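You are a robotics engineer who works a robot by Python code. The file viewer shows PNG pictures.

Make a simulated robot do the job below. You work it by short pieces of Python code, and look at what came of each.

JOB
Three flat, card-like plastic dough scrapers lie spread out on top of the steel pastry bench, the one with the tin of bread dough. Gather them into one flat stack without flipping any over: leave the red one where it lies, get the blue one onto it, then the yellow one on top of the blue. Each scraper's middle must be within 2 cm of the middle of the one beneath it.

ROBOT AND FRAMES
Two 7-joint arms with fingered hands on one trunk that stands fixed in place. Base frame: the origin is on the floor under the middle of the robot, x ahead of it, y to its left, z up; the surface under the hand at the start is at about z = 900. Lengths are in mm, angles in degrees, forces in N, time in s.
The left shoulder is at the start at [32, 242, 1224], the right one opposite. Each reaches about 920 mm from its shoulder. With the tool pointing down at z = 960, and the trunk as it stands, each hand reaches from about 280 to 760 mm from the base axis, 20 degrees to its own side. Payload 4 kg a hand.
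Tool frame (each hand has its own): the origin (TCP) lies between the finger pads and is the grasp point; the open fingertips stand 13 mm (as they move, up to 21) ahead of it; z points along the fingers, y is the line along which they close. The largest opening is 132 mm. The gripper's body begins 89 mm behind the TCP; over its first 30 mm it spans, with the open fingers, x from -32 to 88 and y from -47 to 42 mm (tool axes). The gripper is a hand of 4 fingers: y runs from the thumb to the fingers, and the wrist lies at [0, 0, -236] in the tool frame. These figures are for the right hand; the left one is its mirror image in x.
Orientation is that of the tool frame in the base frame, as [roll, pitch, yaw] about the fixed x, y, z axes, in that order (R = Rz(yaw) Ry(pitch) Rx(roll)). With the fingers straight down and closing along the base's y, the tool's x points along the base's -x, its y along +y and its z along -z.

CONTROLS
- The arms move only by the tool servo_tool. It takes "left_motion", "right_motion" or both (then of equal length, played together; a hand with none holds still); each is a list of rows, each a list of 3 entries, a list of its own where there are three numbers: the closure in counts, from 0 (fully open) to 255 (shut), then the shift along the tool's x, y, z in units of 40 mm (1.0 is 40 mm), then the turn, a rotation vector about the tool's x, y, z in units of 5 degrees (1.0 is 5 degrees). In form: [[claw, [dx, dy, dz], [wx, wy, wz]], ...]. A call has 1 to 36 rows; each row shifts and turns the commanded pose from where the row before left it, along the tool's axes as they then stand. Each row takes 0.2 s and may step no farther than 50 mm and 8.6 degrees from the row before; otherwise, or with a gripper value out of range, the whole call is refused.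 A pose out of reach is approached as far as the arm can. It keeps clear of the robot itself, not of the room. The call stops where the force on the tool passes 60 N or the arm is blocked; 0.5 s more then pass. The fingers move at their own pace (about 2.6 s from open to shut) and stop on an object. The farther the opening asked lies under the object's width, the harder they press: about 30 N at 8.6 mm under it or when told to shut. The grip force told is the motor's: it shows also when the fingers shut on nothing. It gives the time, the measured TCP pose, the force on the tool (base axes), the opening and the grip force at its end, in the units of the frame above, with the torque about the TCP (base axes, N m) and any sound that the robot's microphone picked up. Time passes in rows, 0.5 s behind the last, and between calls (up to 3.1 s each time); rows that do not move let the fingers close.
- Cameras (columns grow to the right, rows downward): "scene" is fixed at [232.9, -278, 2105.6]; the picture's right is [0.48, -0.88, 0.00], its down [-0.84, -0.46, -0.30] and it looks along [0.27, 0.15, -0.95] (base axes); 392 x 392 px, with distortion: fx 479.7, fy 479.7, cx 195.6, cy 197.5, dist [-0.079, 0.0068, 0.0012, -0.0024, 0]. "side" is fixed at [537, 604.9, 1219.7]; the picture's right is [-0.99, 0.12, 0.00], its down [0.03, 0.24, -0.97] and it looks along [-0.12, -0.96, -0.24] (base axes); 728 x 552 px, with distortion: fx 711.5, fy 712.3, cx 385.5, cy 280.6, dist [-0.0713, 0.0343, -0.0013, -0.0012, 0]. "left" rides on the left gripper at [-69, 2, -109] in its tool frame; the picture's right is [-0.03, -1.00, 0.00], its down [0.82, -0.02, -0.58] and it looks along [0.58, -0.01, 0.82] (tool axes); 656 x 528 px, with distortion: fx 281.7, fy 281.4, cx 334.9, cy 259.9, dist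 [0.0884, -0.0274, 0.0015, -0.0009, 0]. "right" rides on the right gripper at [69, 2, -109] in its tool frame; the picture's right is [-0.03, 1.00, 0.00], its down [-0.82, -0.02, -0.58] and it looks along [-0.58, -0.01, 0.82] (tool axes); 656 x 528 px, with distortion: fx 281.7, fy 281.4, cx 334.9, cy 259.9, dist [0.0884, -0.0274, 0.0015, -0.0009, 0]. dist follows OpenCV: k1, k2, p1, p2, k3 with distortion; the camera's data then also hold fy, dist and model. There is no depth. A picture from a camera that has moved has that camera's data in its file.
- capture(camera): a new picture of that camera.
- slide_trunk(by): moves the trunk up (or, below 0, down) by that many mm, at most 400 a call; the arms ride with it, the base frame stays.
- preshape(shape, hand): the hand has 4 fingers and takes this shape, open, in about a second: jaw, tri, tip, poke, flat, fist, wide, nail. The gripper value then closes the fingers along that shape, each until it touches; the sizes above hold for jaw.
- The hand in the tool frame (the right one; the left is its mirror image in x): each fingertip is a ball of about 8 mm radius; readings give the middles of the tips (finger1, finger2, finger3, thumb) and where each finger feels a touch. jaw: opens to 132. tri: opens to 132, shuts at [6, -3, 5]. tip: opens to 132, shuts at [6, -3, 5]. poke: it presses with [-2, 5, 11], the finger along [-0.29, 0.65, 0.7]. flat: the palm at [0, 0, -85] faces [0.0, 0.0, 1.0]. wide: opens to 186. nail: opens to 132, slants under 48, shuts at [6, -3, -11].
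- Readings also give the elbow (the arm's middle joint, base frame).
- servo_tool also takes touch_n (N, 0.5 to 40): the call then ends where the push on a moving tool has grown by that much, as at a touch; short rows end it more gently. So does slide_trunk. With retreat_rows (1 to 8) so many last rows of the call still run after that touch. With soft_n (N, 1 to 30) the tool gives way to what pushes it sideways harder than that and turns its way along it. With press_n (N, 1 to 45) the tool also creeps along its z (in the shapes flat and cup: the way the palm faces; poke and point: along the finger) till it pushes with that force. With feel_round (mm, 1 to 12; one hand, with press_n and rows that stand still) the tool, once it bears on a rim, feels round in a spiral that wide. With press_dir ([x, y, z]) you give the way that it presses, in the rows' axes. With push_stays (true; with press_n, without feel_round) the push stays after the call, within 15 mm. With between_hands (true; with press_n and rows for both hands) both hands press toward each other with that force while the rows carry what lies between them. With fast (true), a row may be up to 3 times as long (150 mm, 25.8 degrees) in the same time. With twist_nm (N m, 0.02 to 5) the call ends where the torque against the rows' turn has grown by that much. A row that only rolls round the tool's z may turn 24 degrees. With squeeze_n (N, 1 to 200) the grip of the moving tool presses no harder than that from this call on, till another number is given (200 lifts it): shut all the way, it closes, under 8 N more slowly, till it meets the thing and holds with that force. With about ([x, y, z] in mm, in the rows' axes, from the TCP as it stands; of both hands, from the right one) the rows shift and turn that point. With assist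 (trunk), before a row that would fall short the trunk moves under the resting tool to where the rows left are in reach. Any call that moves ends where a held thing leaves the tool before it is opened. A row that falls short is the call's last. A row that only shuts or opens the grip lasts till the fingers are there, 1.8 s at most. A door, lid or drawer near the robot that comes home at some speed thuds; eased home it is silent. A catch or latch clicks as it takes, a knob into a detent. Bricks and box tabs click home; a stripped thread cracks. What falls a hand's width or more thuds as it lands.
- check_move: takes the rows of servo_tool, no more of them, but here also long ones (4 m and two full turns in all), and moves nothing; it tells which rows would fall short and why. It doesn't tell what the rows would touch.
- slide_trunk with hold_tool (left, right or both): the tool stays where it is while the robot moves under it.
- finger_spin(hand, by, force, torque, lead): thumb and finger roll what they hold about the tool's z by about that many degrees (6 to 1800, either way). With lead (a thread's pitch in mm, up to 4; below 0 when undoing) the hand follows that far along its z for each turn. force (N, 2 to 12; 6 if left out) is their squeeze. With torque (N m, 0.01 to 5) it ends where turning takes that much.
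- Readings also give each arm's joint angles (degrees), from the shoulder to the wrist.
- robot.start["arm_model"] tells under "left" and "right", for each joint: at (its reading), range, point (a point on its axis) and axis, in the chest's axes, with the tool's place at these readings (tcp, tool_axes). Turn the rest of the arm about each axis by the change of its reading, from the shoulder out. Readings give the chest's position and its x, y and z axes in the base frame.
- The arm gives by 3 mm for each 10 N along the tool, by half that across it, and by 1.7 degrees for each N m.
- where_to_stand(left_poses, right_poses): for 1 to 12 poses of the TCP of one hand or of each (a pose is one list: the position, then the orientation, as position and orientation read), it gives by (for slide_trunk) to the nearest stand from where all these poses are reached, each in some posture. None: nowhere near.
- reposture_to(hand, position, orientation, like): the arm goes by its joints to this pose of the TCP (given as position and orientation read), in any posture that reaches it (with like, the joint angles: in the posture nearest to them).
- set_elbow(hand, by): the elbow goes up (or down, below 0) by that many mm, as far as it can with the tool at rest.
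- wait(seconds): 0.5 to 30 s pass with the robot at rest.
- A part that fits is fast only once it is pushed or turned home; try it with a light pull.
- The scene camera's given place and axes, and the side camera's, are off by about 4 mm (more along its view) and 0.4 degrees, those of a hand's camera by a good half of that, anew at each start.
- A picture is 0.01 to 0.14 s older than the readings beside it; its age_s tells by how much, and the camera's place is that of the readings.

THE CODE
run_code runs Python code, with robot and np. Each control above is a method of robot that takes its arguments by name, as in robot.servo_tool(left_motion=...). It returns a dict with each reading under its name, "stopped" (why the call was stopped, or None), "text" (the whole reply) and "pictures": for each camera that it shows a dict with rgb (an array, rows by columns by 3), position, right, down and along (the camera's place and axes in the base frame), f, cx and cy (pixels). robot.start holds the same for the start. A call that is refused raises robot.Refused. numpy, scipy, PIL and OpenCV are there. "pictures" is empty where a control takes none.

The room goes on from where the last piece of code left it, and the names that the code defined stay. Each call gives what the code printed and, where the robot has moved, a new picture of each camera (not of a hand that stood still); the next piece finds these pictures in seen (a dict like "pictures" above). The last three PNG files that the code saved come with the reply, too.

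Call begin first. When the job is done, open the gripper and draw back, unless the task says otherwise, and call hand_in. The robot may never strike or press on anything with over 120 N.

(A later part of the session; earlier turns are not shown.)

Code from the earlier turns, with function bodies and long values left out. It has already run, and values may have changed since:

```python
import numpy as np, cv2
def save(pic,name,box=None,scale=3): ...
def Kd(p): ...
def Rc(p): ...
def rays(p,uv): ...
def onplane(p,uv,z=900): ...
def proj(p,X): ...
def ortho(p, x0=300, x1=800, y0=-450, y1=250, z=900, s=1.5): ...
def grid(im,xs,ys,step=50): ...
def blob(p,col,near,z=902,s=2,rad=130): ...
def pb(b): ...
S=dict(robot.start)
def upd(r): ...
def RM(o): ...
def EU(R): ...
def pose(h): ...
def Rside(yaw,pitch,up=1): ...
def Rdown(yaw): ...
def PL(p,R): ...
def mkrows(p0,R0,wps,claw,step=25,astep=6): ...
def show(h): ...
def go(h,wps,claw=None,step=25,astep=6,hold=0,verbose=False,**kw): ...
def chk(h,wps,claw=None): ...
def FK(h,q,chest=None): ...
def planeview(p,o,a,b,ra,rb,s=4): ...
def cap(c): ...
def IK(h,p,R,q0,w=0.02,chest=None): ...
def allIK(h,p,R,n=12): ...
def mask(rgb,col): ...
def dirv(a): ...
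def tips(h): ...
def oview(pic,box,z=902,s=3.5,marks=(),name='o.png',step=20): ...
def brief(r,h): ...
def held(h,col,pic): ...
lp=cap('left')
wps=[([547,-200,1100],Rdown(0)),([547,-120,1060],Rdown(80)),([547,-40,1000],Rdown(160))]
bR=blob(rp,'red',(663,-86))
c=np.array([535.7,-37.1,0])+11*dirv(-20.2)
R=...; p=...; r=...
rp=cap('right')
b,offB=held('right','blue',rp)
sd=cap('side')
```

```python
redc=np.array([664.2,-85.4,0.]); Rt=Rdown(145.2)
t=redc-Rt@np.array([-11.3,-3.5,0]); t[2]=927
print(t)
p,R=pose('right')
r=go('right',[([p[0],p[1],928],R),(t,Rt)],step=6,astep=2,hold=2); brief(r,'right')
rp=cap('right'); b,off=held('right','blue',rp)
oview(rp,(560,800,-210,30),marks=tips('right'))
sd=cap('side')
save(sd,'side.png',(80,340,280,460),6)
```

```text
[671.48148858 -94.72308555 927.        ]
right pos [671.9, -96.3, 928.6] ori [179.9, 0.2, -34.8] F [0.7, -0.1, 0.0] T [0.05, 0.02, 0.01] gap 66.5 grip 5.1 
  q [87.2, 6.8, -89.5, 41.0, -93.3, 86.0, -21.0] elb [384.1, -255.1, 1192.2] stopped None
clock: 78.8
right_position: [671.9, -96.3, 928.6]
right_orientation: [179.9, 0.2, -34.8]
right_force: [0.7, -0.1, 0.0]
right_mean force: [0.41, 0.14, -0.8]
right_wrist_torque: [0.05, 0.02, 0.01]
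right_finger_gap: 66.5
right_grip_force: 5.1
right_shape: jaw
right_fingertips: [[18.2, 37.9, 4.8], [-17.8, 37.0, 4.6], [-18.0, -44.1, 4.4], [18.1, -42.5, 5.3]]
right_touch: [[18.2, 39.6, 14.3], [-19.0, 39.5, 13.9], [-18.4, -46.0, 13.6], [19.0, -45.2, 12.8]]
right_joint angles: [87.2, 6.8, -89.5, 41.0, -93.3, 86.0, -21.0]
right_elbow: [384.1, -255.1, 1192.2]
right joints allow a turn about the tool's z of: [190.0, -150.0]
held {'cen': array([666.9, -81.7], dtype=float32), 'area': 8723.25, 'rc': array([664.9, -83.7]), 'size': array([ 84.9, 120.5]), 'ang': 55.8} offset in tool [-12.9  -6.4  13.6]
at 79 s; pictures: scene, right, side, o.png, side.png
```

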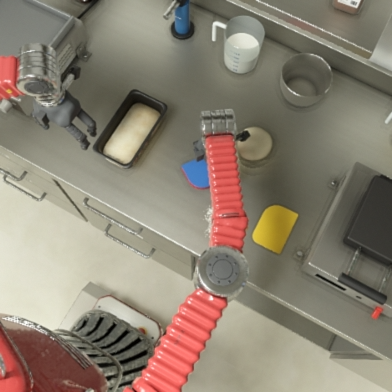

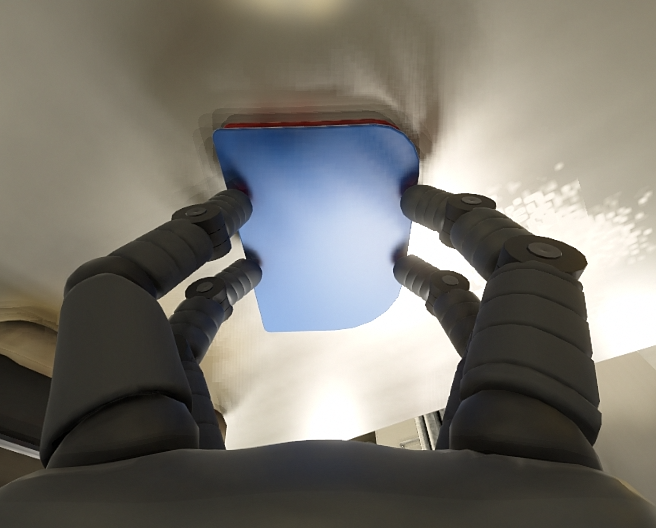

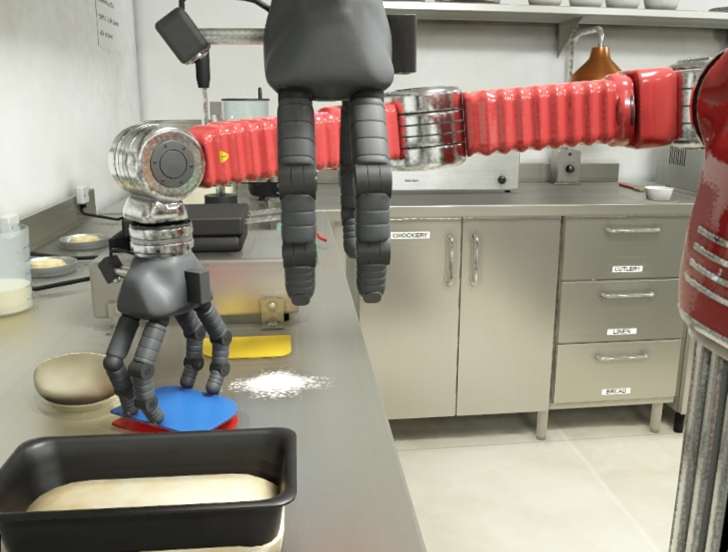

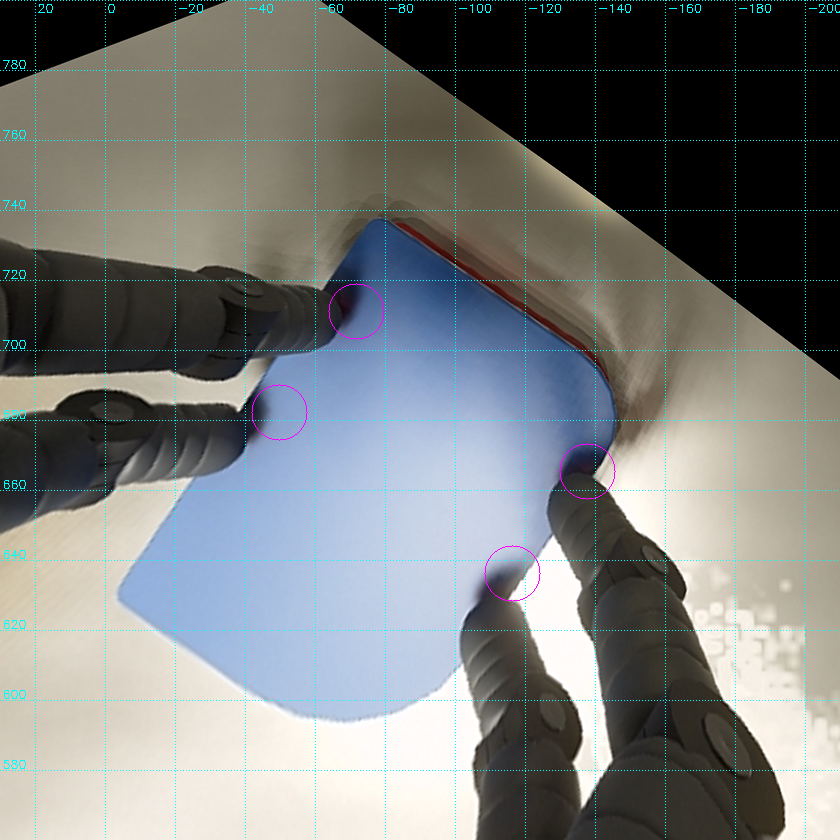

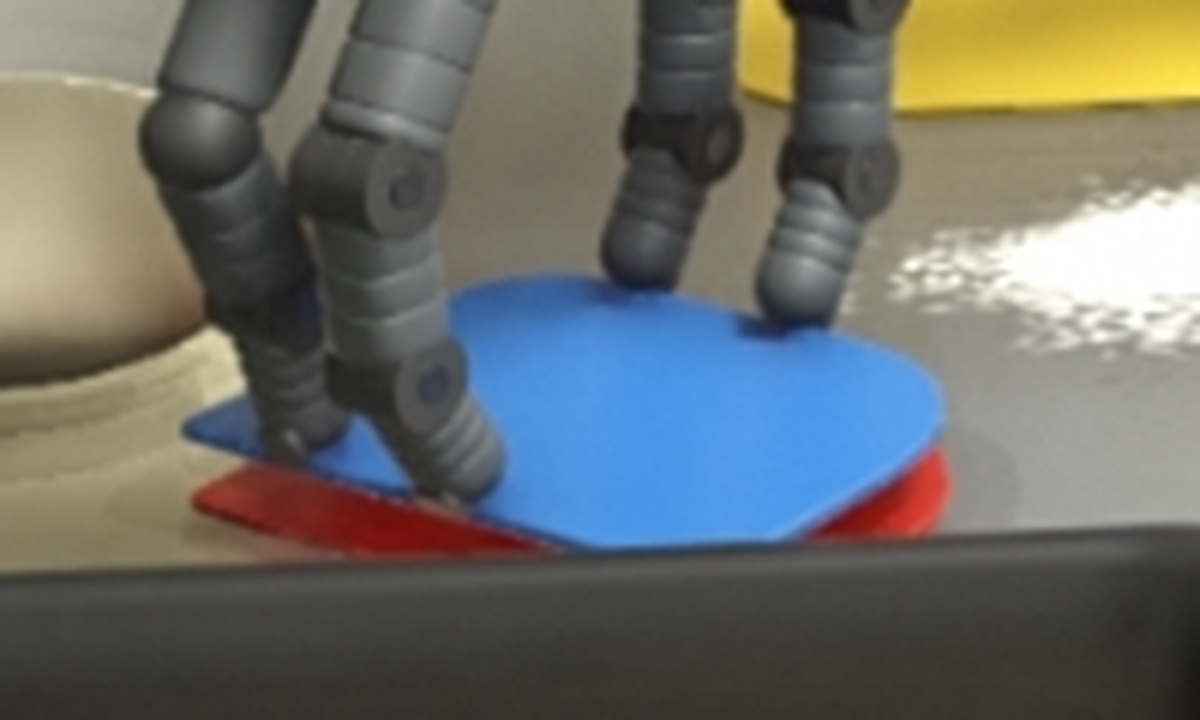

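```python
p,R=pose('right')
r=go('right',[([p[0]-0.5,p[1]+0.5,916],R)],step=1.5,touch_n=1.5)
p,R=pose('right')
if p[2]<921.5:
    r=go('right',[([p[0],p[1],p[2]+0.7],R)],claw=90,hold=2); brief(r,'right')
    p,R=pose('right')
    r=go('right',[([p[0],p[1],940],R)],step=4,hold=1)
    r=go('right',[([p[0],p[1],975],R)],claw=20,step=12,hold=2)
rp=cap('right'); print('blue',pb(blob(rp,'blue',(663,-86),z=904)))
oview(rp,(560,800,-210,30),z=903)
sd=cap('side')
save(sd,'side.png',(80,340,280,460),6)
```

```text
right pos [671.5, -94.8, 919.9] ori [179.9, 0.1, -34.8] F [0.3, -0.9, 0.1] T [0.02, 0.0, 0.0] gap 66.6 grip 5.1 
  q [86.4, 6.6, -89.7, 40.5, -93.6, 85.1, -21.1] elb [384.4, -251.1, 1185.4] stopped stopped in row 9 (right hand): the force on the tool changed by as much as was asked; the commanded pose now lies on the row's line, as far along as the tool got
right pos [671.5, -94.6, 920.0] ori [179.9, 0.1, -34.8] F [-1.2, 0.3, -0.6] T [0.03, 0.0, 0.0] gap 83.4 grip 0.2 
  q [86.4, 6.5, -89.7, 40.4, -93.6, 85.1, -21.1] elb [384.4, -251.1, 1185.4] stopped None
clock: 82.5
right_position: [671.5, -94.6, 920.0]
right_orientation: [179.9, 0.1, -34.8]
right_force: [-1.2, 0.3, -0.6]
right_mean force: [0.08, -0.14, 0.18]
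right_wrist_torque: [0.03, 0.0, 0.0]
right_finger_gap: 83.4
right_grip_force: 0.2
right_shape: jaw
right_fingertips: [[18.5, 50.6, 5.3], [-17.9, 50.3, 5.7], [-18.0, -50.7, 4.3], [17.3, -51.1, 5.0]]
right_joint angles: [86.4, 6.5, -89.7, 40.4, -93.6, 85.1, -21.1]
right_elbow: [384.4, -251.1, 1185.4]
right joints allow a turn about the tool's z of: [190.0, -150.0]
right pos [672.5, -93.9, 938.5] ori [179.9, 0.1, -34.8] F [0.0, -0.4, 0.7] T [-0.03, 0.05, 0.01] gap 83.4 grip 0.0 
  q [88.1, 6.7, -89.2, 41.1, -93.0, 86.9, -20.8] elb [384.8, -252.3, 1200.7] stopped None
right pos [670.2, -96.4, 976.1] ori [179.9, 0.1, -34.8] F [0.0, -1.0, -0.3] T [0.05, -0.03, 0.0] gap 122.5 grip 0.0 
  q [91.0, 8.0, -88.4, 43.5, -92.0, 89.8, -19.7] elb [384.3, -259.7, 1217.4] stopped None
blue {'cen': array([669.4, -81.8], dtype=float32), 'area': 9135.75, 'rc': array([664.4, -83.2]), 'size': array([ 85.4, 120. ]), 'ang': 56.0}
at 85 s; pictures: scene, right, side, o.png, side.png
```

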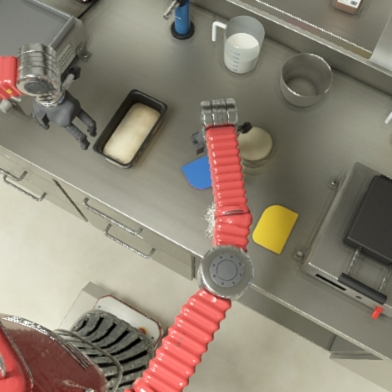

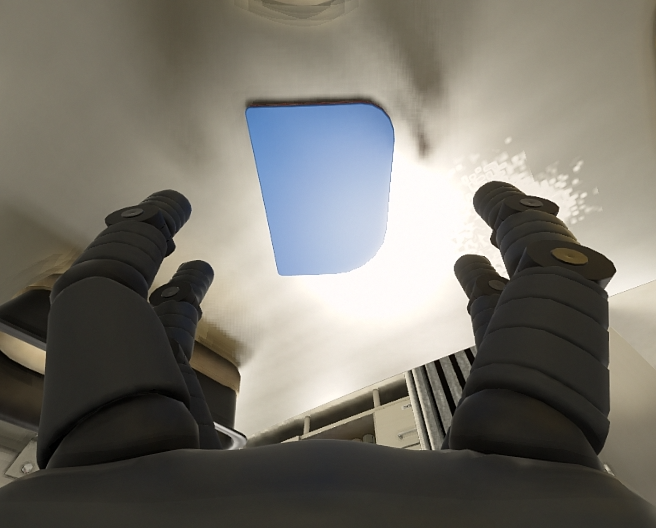

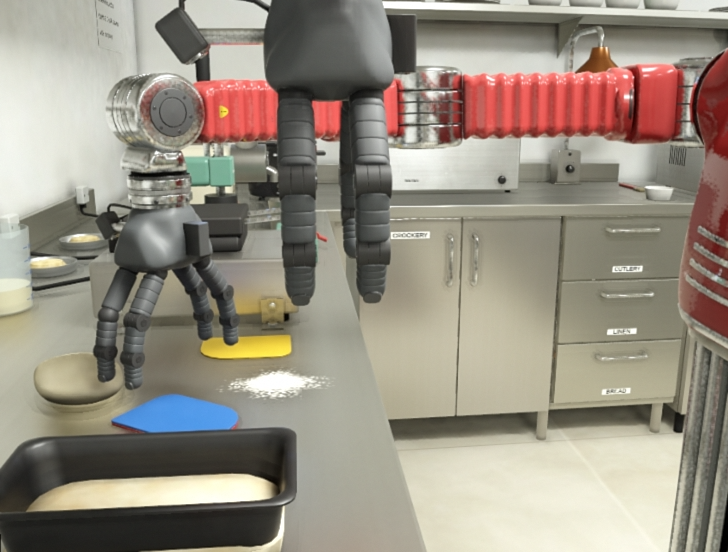

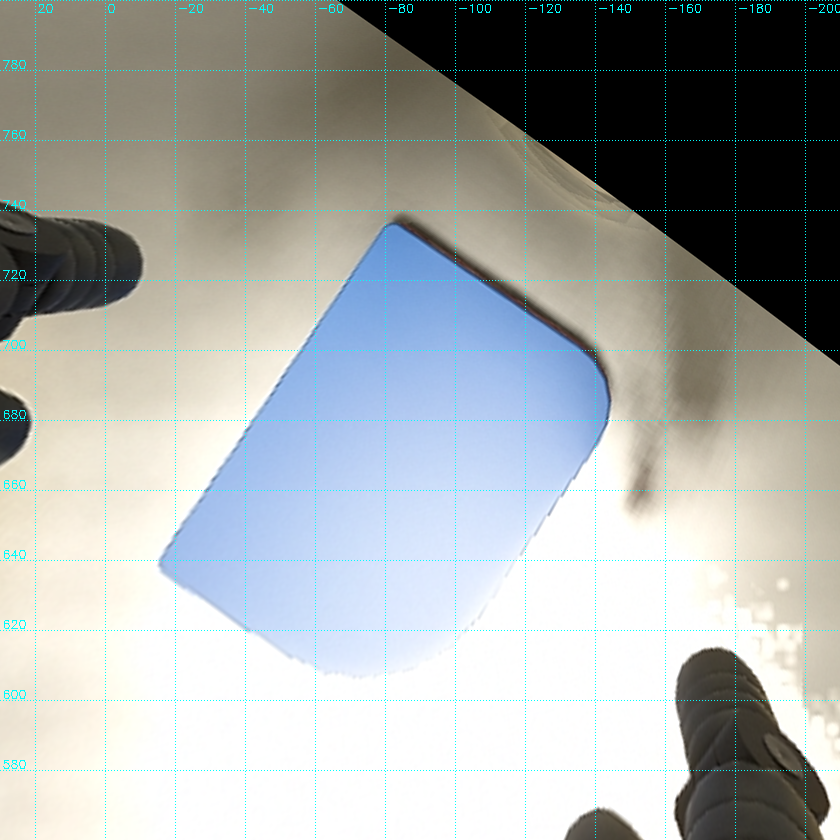

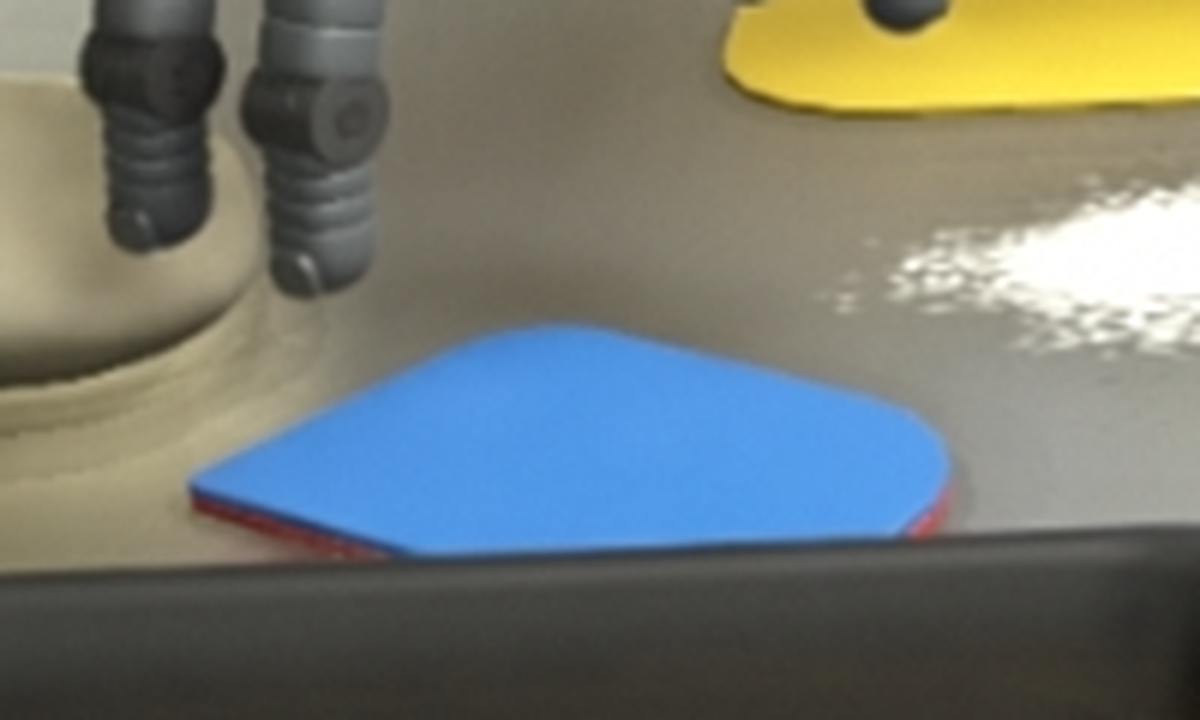

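```python
p,R=pose('right')
wps=[([650,-110,1040],R),([620,-190,1050],Rdown(72)),([600,-290,1050],Rdown(1))]
chk('right',wps+[([602,-310,915],Rdown(1))])
r=go('right',wps,claw=58,hold=2)
rp=cap('right'); b=blob(rp,'yellow',(612,-310));print(pb(b))
oview(rp,(490,730,-460,-220))
sc=cap('scene'); print(pb(blob(sc,'blue',(650,-86),z=904)))
```

```text
every row is in reach
right fingertips at the last pose, as now bent (base frame): [[583.0, -240.0, 908.0], [619.0, -240.0, 909.0], [621.0, -378.0, 908.0], [585.0, -378.0, 909.0]]
right pos [600.4, -290.1, 1049.6] ori [-180.0, 0.2, -179.5] F [0.8, -0.1, 0.2] T [0.01, -0.03, -0.01] gap 99.3 grip 0.2 
  q [95.8, 41.4, -84.9, 76.8, -89.4, 97.3, 125.0] elb [314.6, -452.0, 1244.4] stopped None
{'cen': array([ 614.1, -312.3], dtype=float32), 'area': 9751.5, 'rc': array([ 615.3, -310.8]), 'size': array([120.1,  85.3]), 'ang': 1.5}
{'cen': array([651.4, -85.7], dtype=float32), 'area': 10216.0, 'rc': array([649.2, -86.2]), 'size': array([ 88.4, 123.4]), 'ang': 55.4}
at 91 s; pictures: scene, right, side, o.png
```

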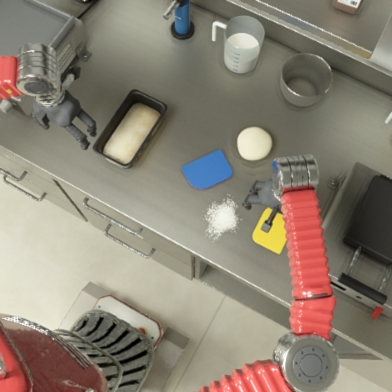

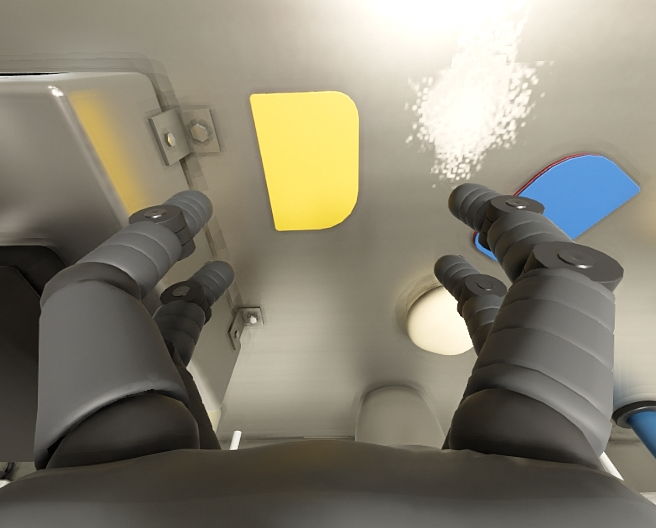

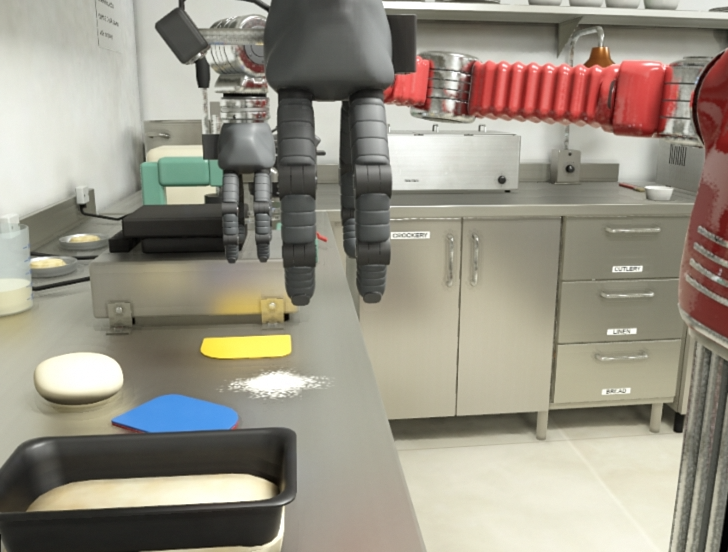

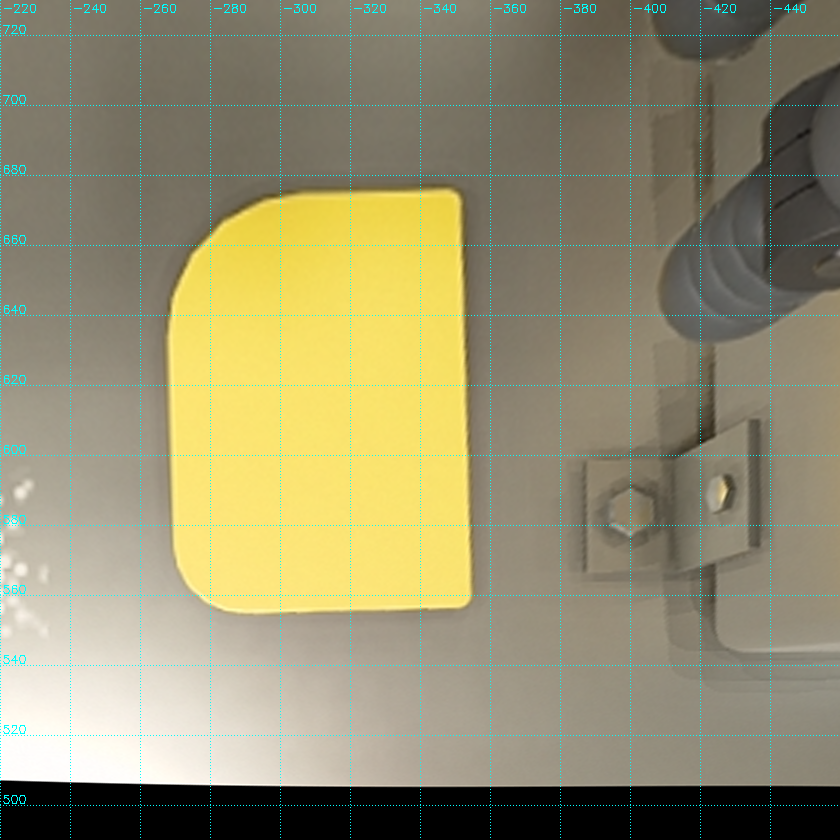

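```python
c=np.array([615,-309,0])-10*dirv(1.3)
r=go('right',[([c[0],c[1],1000],Rdown(1.3))],claw=58)
r=go('right',[([c[0],c[1],930],Rdown(1.3))],claw=58,hold=2,step=12)
rp=cap('right'); b=blob(rp,'yellow',(612,-310));print(pb(b))
oview(rp,(490,730,-430,-190),marks=tips('right'))
```

```text
right pos [603.6, -308.8, 998.9] ori [179.9, -0.2, -178.5] F [-0.1, -0.1, 0.1] T [0.03, 0.01, -0.01] gap 99.3 grip 0.1 
  q [92.1, 42.6, -87.3, 75.3, -90.8, 92.3, 121.2] elb [313.2, -459.9, 1226.6] stopped None
right pos [605.4, -309.5, 931.7] ori [179.9, -0.2, -178.5] F [0.0, 0.4, 0.3] T [0.0, -0.01, 0.01] gap 99.3 grip 0.1 
  q [86.0, 42.1, -88.6, 74.1, -93.8, 85.8, 120.6] elb [312.4, -455.5, 1196.5] stopped None
{'cen': array([ 612., -313.], dtype=float32), 'area': 9508.5, 'rc': array([ 613.6, -311.7]), 'size': array([118.9,  84.5]), 'ang': 1.5}
at 94 s; pictures: scene, right, side, o.png
```

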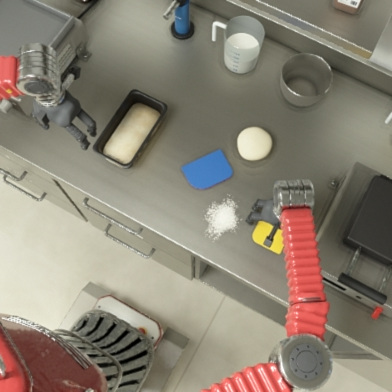

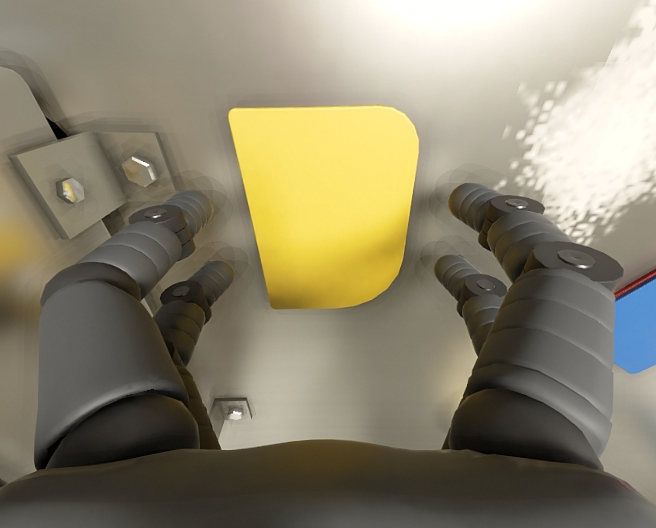

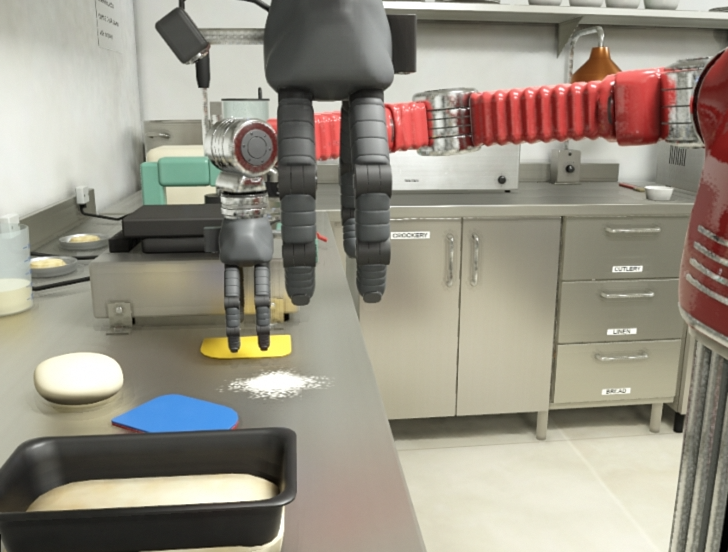

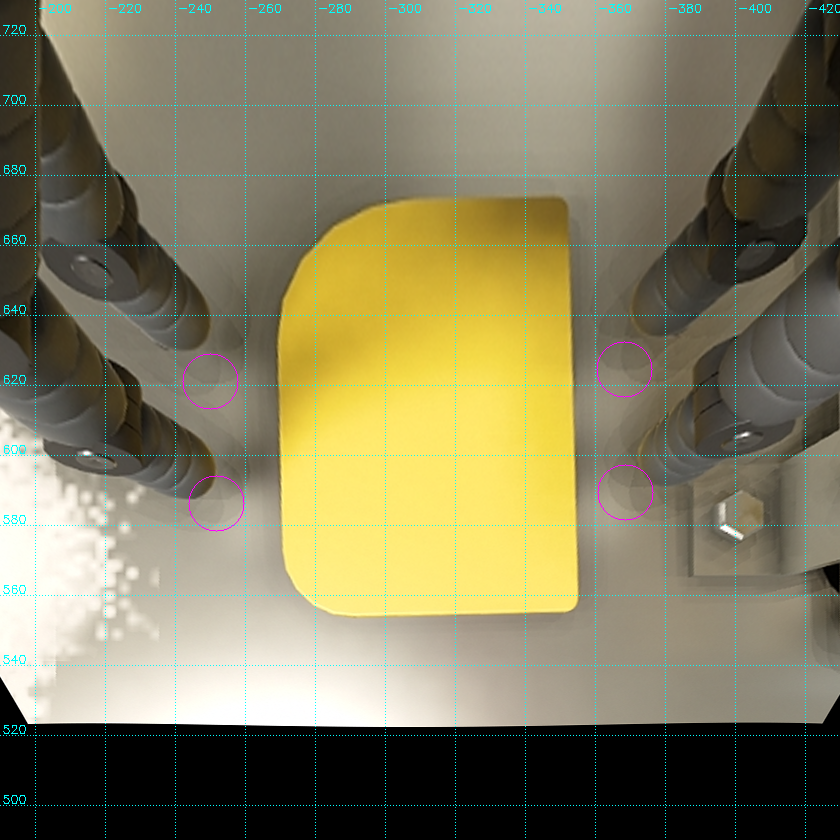

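```python
r=go('right',[([605,-310,908],Rdown(1.4))],step=2,touch_n=2)
r=go('right',[],hold=5,press_n=3)
r=go('right',[],claw=255,hold=6,press_n=3,squeeze_n=5); brief(r,'right')
if S['right_finger_gap']>58:
    p,R=pose('right')
    r=go('right',[([p[0],p[1],p[2]+10],R)],step=2.5,hold=2); brief(r,'right')
rp=cap('right'); b,offY=held('right','yellow',rp)
sd=cap('side')
save(sd,'side.png',(170,290,330,390),7)
```

```text
right pos [605.1, -310.6, 912.9] ori [179.9, -0.1, -178.5] F [-0.5, 0.1, 0.7] T [0.01, 0.01, -0.03] gap 99.3 grip 0.2 
  q [84.5, 41.9, -88.9, 73.7, -94.5, 84.1, 120.5] elb [316.0, -456.6, 1186.7] stopped stopped in row 11 (right hand): the force on the tool changed by as much as was asked; the commanded pose now lies on the row's line, as far along as the tool got
right pos [604.7, -310.4, 913.0] ori [-179.8, 0.3, -178.5] F [-0.3, -0.4, 2.9] T [0.15, -0.04, 0.0] gap 101.8 grip 0.0 
  q [84.5, 42.1, -89.0, 74.3, -95.0, 83.9, 121.1] elb [312.0, -458.5, 1189.0] stopped None
right pos [605.1, -307.7, 915.9] ori [-179.9, 0.1, -178.5] F [0.6, 1.1, 2.2] T [0.09, 0.02, 0.02] gap 65.6 grip 4.7 
  q [84.7, 42.0, -88.9, 74.3, -94.7, 84.2, 121.1] elb [312.2, -455.8, 1186.6] stopped None
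clock: 100.9
right_position: [605.1, -307.7, 915.9]
right_orientation: [-179.9, 0.1, -178.5]
right_force: [0.6, 1.1, 2.2]
right_mean force: [-0.27, 0.93, 3.82]
right_wrist_torque: [0.09, 0.02, 0.02]
right_finger_gap: 65.6
right_grip_force: 4.7
right_shape: jaw
right_fingertips: [[18.1, 40.3, 4.9], [-17.4, 40.1, 5.8], [-17.8, -42.8, 5.0], [17.8, -40.7, 5.2]]
right_touch: [[18.0, 40.0, 14.1], [-19.9, 39.5, 13.8], [-17.8, -44.0, 14.4], [19.8, -43.8, 13.4]]
right_joint angles: [84.7, 42.0, -88.9, 74.3, -94.7, 84.2, 121.1]
right_elbow: [312.2, -455.8, 1186.6]
right joints allow a turn about the tool's z of: [50.0, -290.0]
right pos [605.3, -308.9, 924.4] ori [-179.8, 0.1, -178.6] F [0.2, -0.1, -0.8] T [-0.04, 0.0, -0.02] gap 65.6 grip 5.2 
  q [85.4, 42.1, -88.7, 74.5, -94.5, 85.2, 121.1] elb [314.9, -457.7, 1194.8] stopped None
clock: 102.2
right_position: [605.3, -308.9, 924.4]
right_orientation: [-179.8, 0.1, -178.6]
right_force: [0.2, -0.1, -0.8]
right_mean force: [0.21, 0.23, -0.33]
right_wrist_torque: [-0.04, 0.0, -0.02]
right_finger_gap: 65.6
right_grip_force: 5.2
right_shape: jaw
right_fingertips: [[18.1, 40.3, 4.9], [-17.4, 40.1, 5.8], [-17.8, -42.8, 5.0], [17.8, -40.7, 5.2]]
right_touch: [[18.4, 39.8, 14.1], [-20.3, 40.5, 13.2], [-18.1, -43.6, 14.1], [19.6, -44.3, 13.4]]
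right_joint angles: [85.4, 42.1, -88.7, 74.5, -94.5, 85.2, 121.1]
right_elbow: [314.9, -457.7, 1194.8]
right joints allow a turn about the tool's z of: [50.0, -290.0]
held {'cen': array([ 612.8, -314.5], dtype=float32), 'area': 9095.5, 'rc': array([ 614.4, -313.1]), 'size': array([119.1,  84.5]), 'ang': 1.8} offset in tool [-9.  -4.4 13.6]
at 102 s; pictures: scene, right, side, side.png
```

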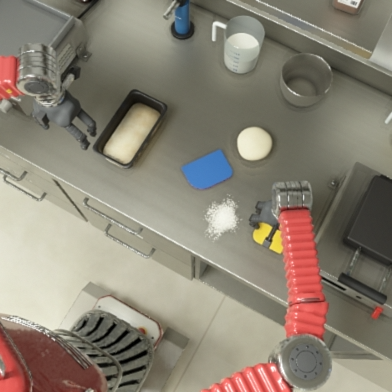

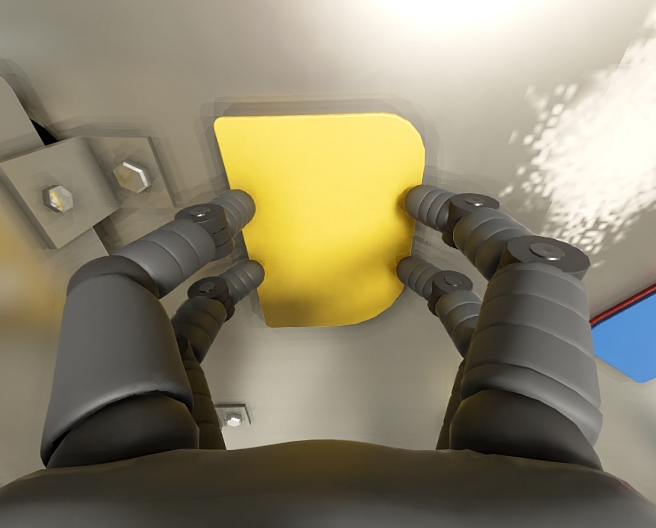

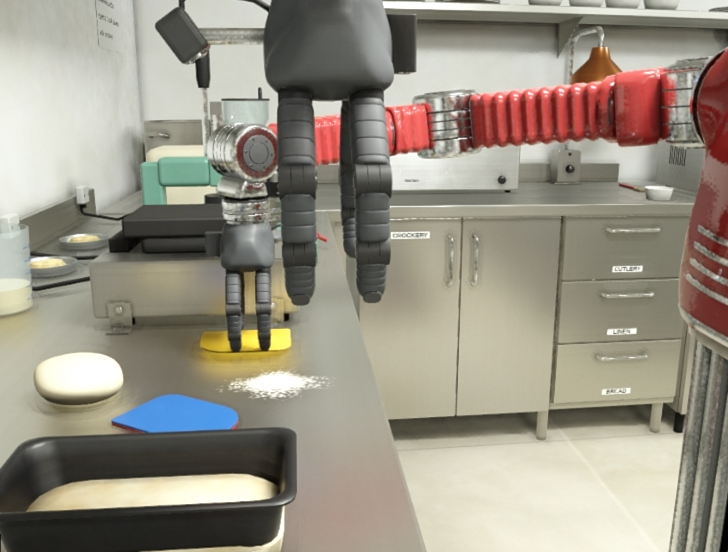

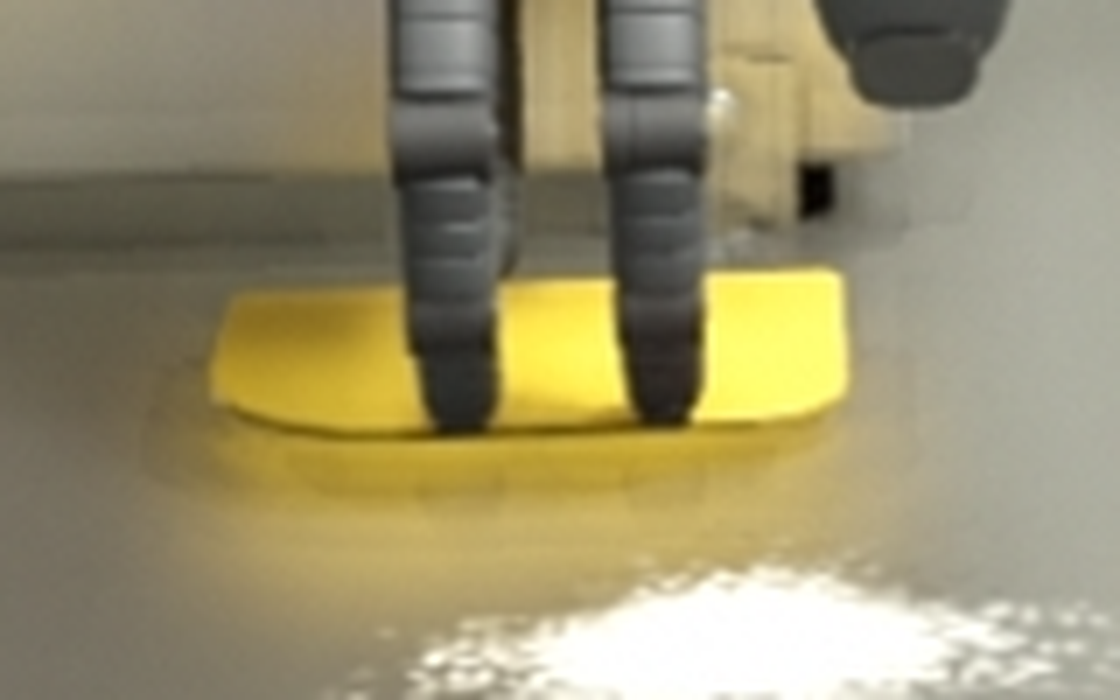

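```python
Rt=Rdown(145.2)
t=np.array([664.0,-85.5,0])-Rt@np.array([-9.0,-2.0,0]); t[2]=936
p,R=pose('right')
wps=[([p[0],p[1],937],R),([625,-265,938],Rdown(10)),([640,-190,938],Rdown(80)),([652,-125,938],Rdown(135)),(t,Rt)]
c=chk('right',wps)
if 'every row is in reach' in c['text']:
    r=go('right',wps[:3],step=7,astep=3.5)
    if not r['stopped'] and S['right_finger_gap']>58:
        r=go('right',wps[3:],step=7,astep=3.5,hold=2)
brief(r,'right')
rp=cap('right'); b,off=held('right','yellow',rp)
oview(rp,(560,800,-210,30),z=904.5,marks=tips('right'))
sd=cap('side')
save(sd,'side.png',(80,340,280,460),6)
```

```text
every row is in reach
right fingertips at the last pose, as now bent (base frame): [[662.0, -135.0, 932.0], [632.0, -114.0, 932.0], [680.0, -46.0, 932.0], [708.0, -69.0, 932.0]]
right pos [638.7, -191.3, 939.4] ori [-180.0, -0.1, -100.2] F [-1.0, -0.4, 0.1] T [0.01, 0.06, -0.01] gap 65.6 grip 4.9 
  q [87.2, 25.7, -88.8, 63.8, -93.9, 86.8, 48.5] elb [363.5, -368.3, 1196.3] stopped None
right pos [671.3, -90.7, 935.4] ori [-179.7, -0.1, -34.7] F [0.8, 0.0, -0.7] T [0.01, 0.01, -0.04] gap 65.6 grip 4.8 
  q [87.5, 7.2, -89.4, 42.5, -93.3, 85.9, -19.9] elb [384.8, -258.6, 1194.6] stopped None
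clock: 113.6
right_position: [671.3, -90.7, 935.4]
right_orientation: [-179.7, -0.1, -34.7]
right_force: [0.8, 0.0, -0.7]
right_mean force: [0.03, -0.31, -0.44]
right_wrist_torque: [0.01, 0.01, -0.04]
right_finger_gap: 65.6
right_grip_force: 4.8
right_shape: jaw
right_fingertips: [[18.1, 40.3, 4.9], [-17.4, 40.1, 5.8], [-17.8, -42.8, 5.0], [17.8, -40.7, 5.2]]
right_touch: [[18.0, 40.0, 13.7], [-21.1, 39.0, 14.2], [-18.5, -44.4, 14.1], [19.9, -43.7, 13.0]]
right_joint angles: [87.5, 7.2, -89.4, 42.5, -93.3, 85.9, -19.9]
right_elbow: [384.8, -258.6, 1194.6]
right joints allow a turn about the tool's z of: [190.0, -150.0]
held {'cen': array([685.8, -84.1], dtype=float32), 'area': 4878.0, 'rc': array([666.9, -83.1]), 'size': array([ 83.3, 118. ]), 'ang': 55.6} offset in tool [-8.  -3.7 13.6]
at 114 s; pictures: scene, right, side, o.png, side.png
```

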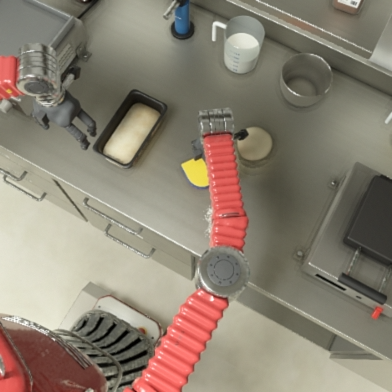

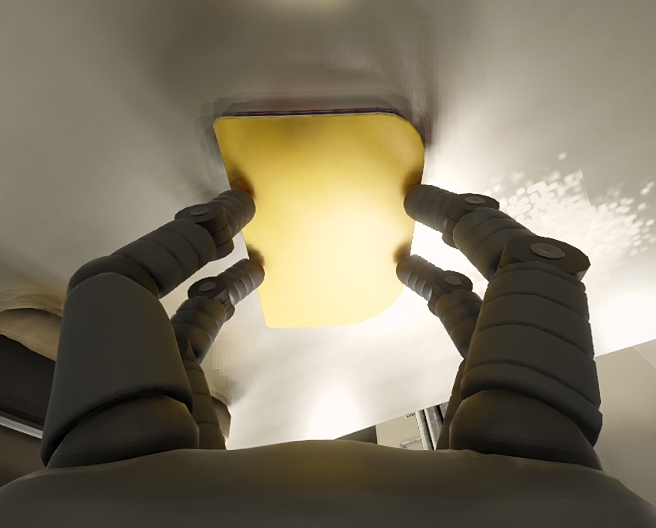

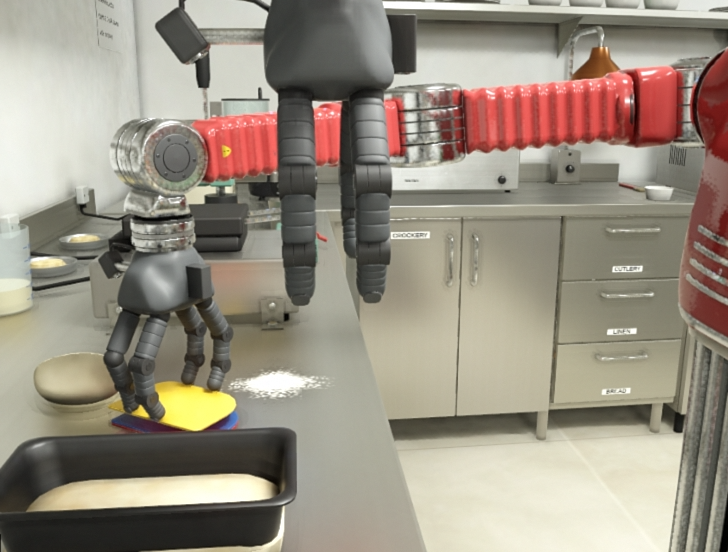

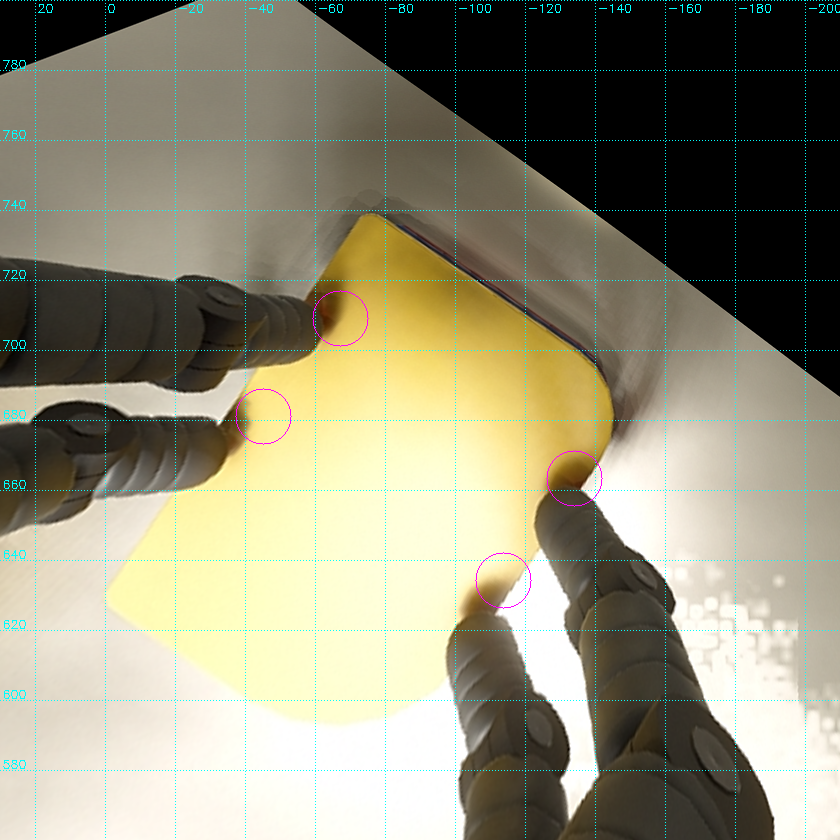

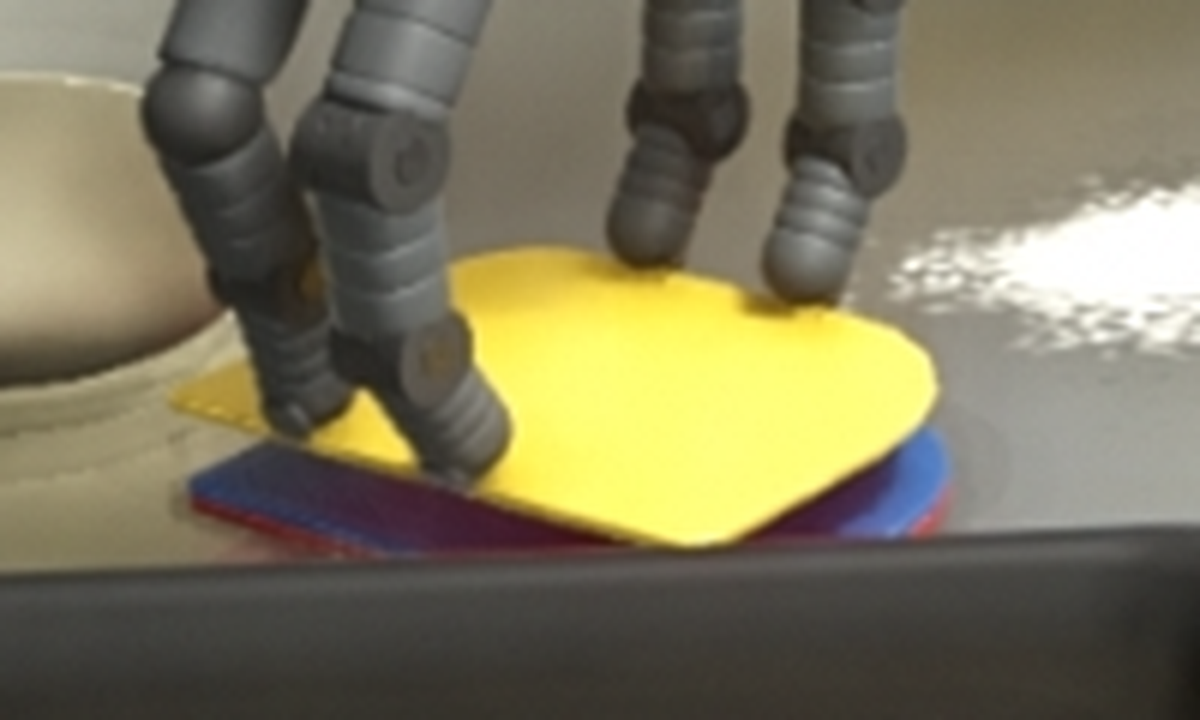

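```python
r=go('right',[([669.6,-91.6,928],Rt)],step=3)
p,R=pose('right')
r=go('right',[([669.6,-91.6,918],Rt)],step=1.5,touch_n=1.5)
p,R=pose('right')
if p[2]<924:
    r=go('right',[([p[0],p[1],p[2]+0.7],R)],claw=90,hold=2); brief(r,'right')
    p,R=pose('right')
    r=go('right',[([p[0],p[1],942],R)],step=4,hold=1)
    r=go('right',[([p[0],p[1],985],R)],claw=0,step=12,hold=2)
rp=cap('right'); print('yellow',pb(blob(rp,'yellow',(663,-86),z=906)))
oview(rp,(560,800,-210,30),z=905)
sd=cap('side')
save(sd,'side.png',(80,340,280,460),6)
```

```text
right pos [669.8, -92.1, 928.0] ori [179.8, 0.3, -34.9] F [0.2, 0.3, -0.4] T [0.01, -0.02, -0.01] gap 65.6 grip 5.3 
  q [87.0, 6.8, -89.6, 41.7, -93.4, 85.8, -20.3] elb [384.3, -256.6, 1193.9] stopped None
right pos [669.0, -92.9, 921.0] ori [179.9, 0.1, -34.8] F [-0.6, -0.6, 1.1] T [-0.02, -0.01, 0.03] gap 65.7 grip 4.8 
  q [86.5, 6.9, -89.7, 41.8, -93.5, 85.3, -20.1] elb [384.4, -255.7, 1188.0] stopped stopped in row 6 (right hand): the force on the tool changed by as much as was asked; the commanded pose now lies on the row's line, as far along as the tool got
right pos [669.1, -92.7, 921.1] ori [179.9, 0.2, -34.8] F [-0.1, -0.2, -0.1] T [-0.03, 0.01, 0.0] gap 84.0 grip 0.0 
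  q [86.5, 6.8, -89.7, 41.8, -93.5, 85.3, -20.2] elb [384.4, -255.7, 1188.0] stopped None
clock: 117.7
right_position: [669.1, -92.7, 921.1]
right_orientation: [179.9, 0.2, -34.8]
right_force: [-0.1, -0.2, -0.1]
right_mean force: [-0.01, -0.39, -0.28]
right_wrist_torque: [-0.03, 0.01, 0.0]
right_finger_gap: 84.0
right_grip_force: 0.0
right_shape: jaw
right_fingertips: [[17.9, 50.2, 4.7], [-18.3, 50.0, 4.7], [-18.2, -51.6, 5.1], [17.8, -51.5, 5.0]]
right_joint angles: [86.5, 6.8, -89.7, 41.8, -93.5, 85.3, -20.2]
right_elbow: [384.4, -255.7, 1188.0]
right joints allow a turn about the tool's z of: [190.0, -150.0]
right pos [667.5, -91.5, 944.4] ori [179.9, 0.2, -34.8] F [0.1, 0.2, 0.0] T [-0.01, 0.02, -0.01] gap 84.0 grip 0.0 
  q [88.2, 7.5, -89.2, 43.3, -92.9, 87.1, -19.4] elb [384.3, -257.7, 1201.9] stopped None
right pos [670.4, -94.0, 984.6] ori [179.9, 0.2, -34.8] F [-0.2, 0.2, 0.6] T [0.03, 0.01, 0.0] gap 132.1 grip 0.0 
  q [91.6, 7.5, -88.2, 43.0, -91.7, 90.6, -19.7] elb [387.9, -260.0, 1223.2] stopped None
yellow {'cen': array([685. , -84.1], dtype=float32), 'area': 5771.0, 'rc': array([664.9, -84.5]), 'size': array([ 85.2, 118.8]), 'ang': 56.0}
at 121 s; pictures: scene, right, side, o.png, side.png
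```

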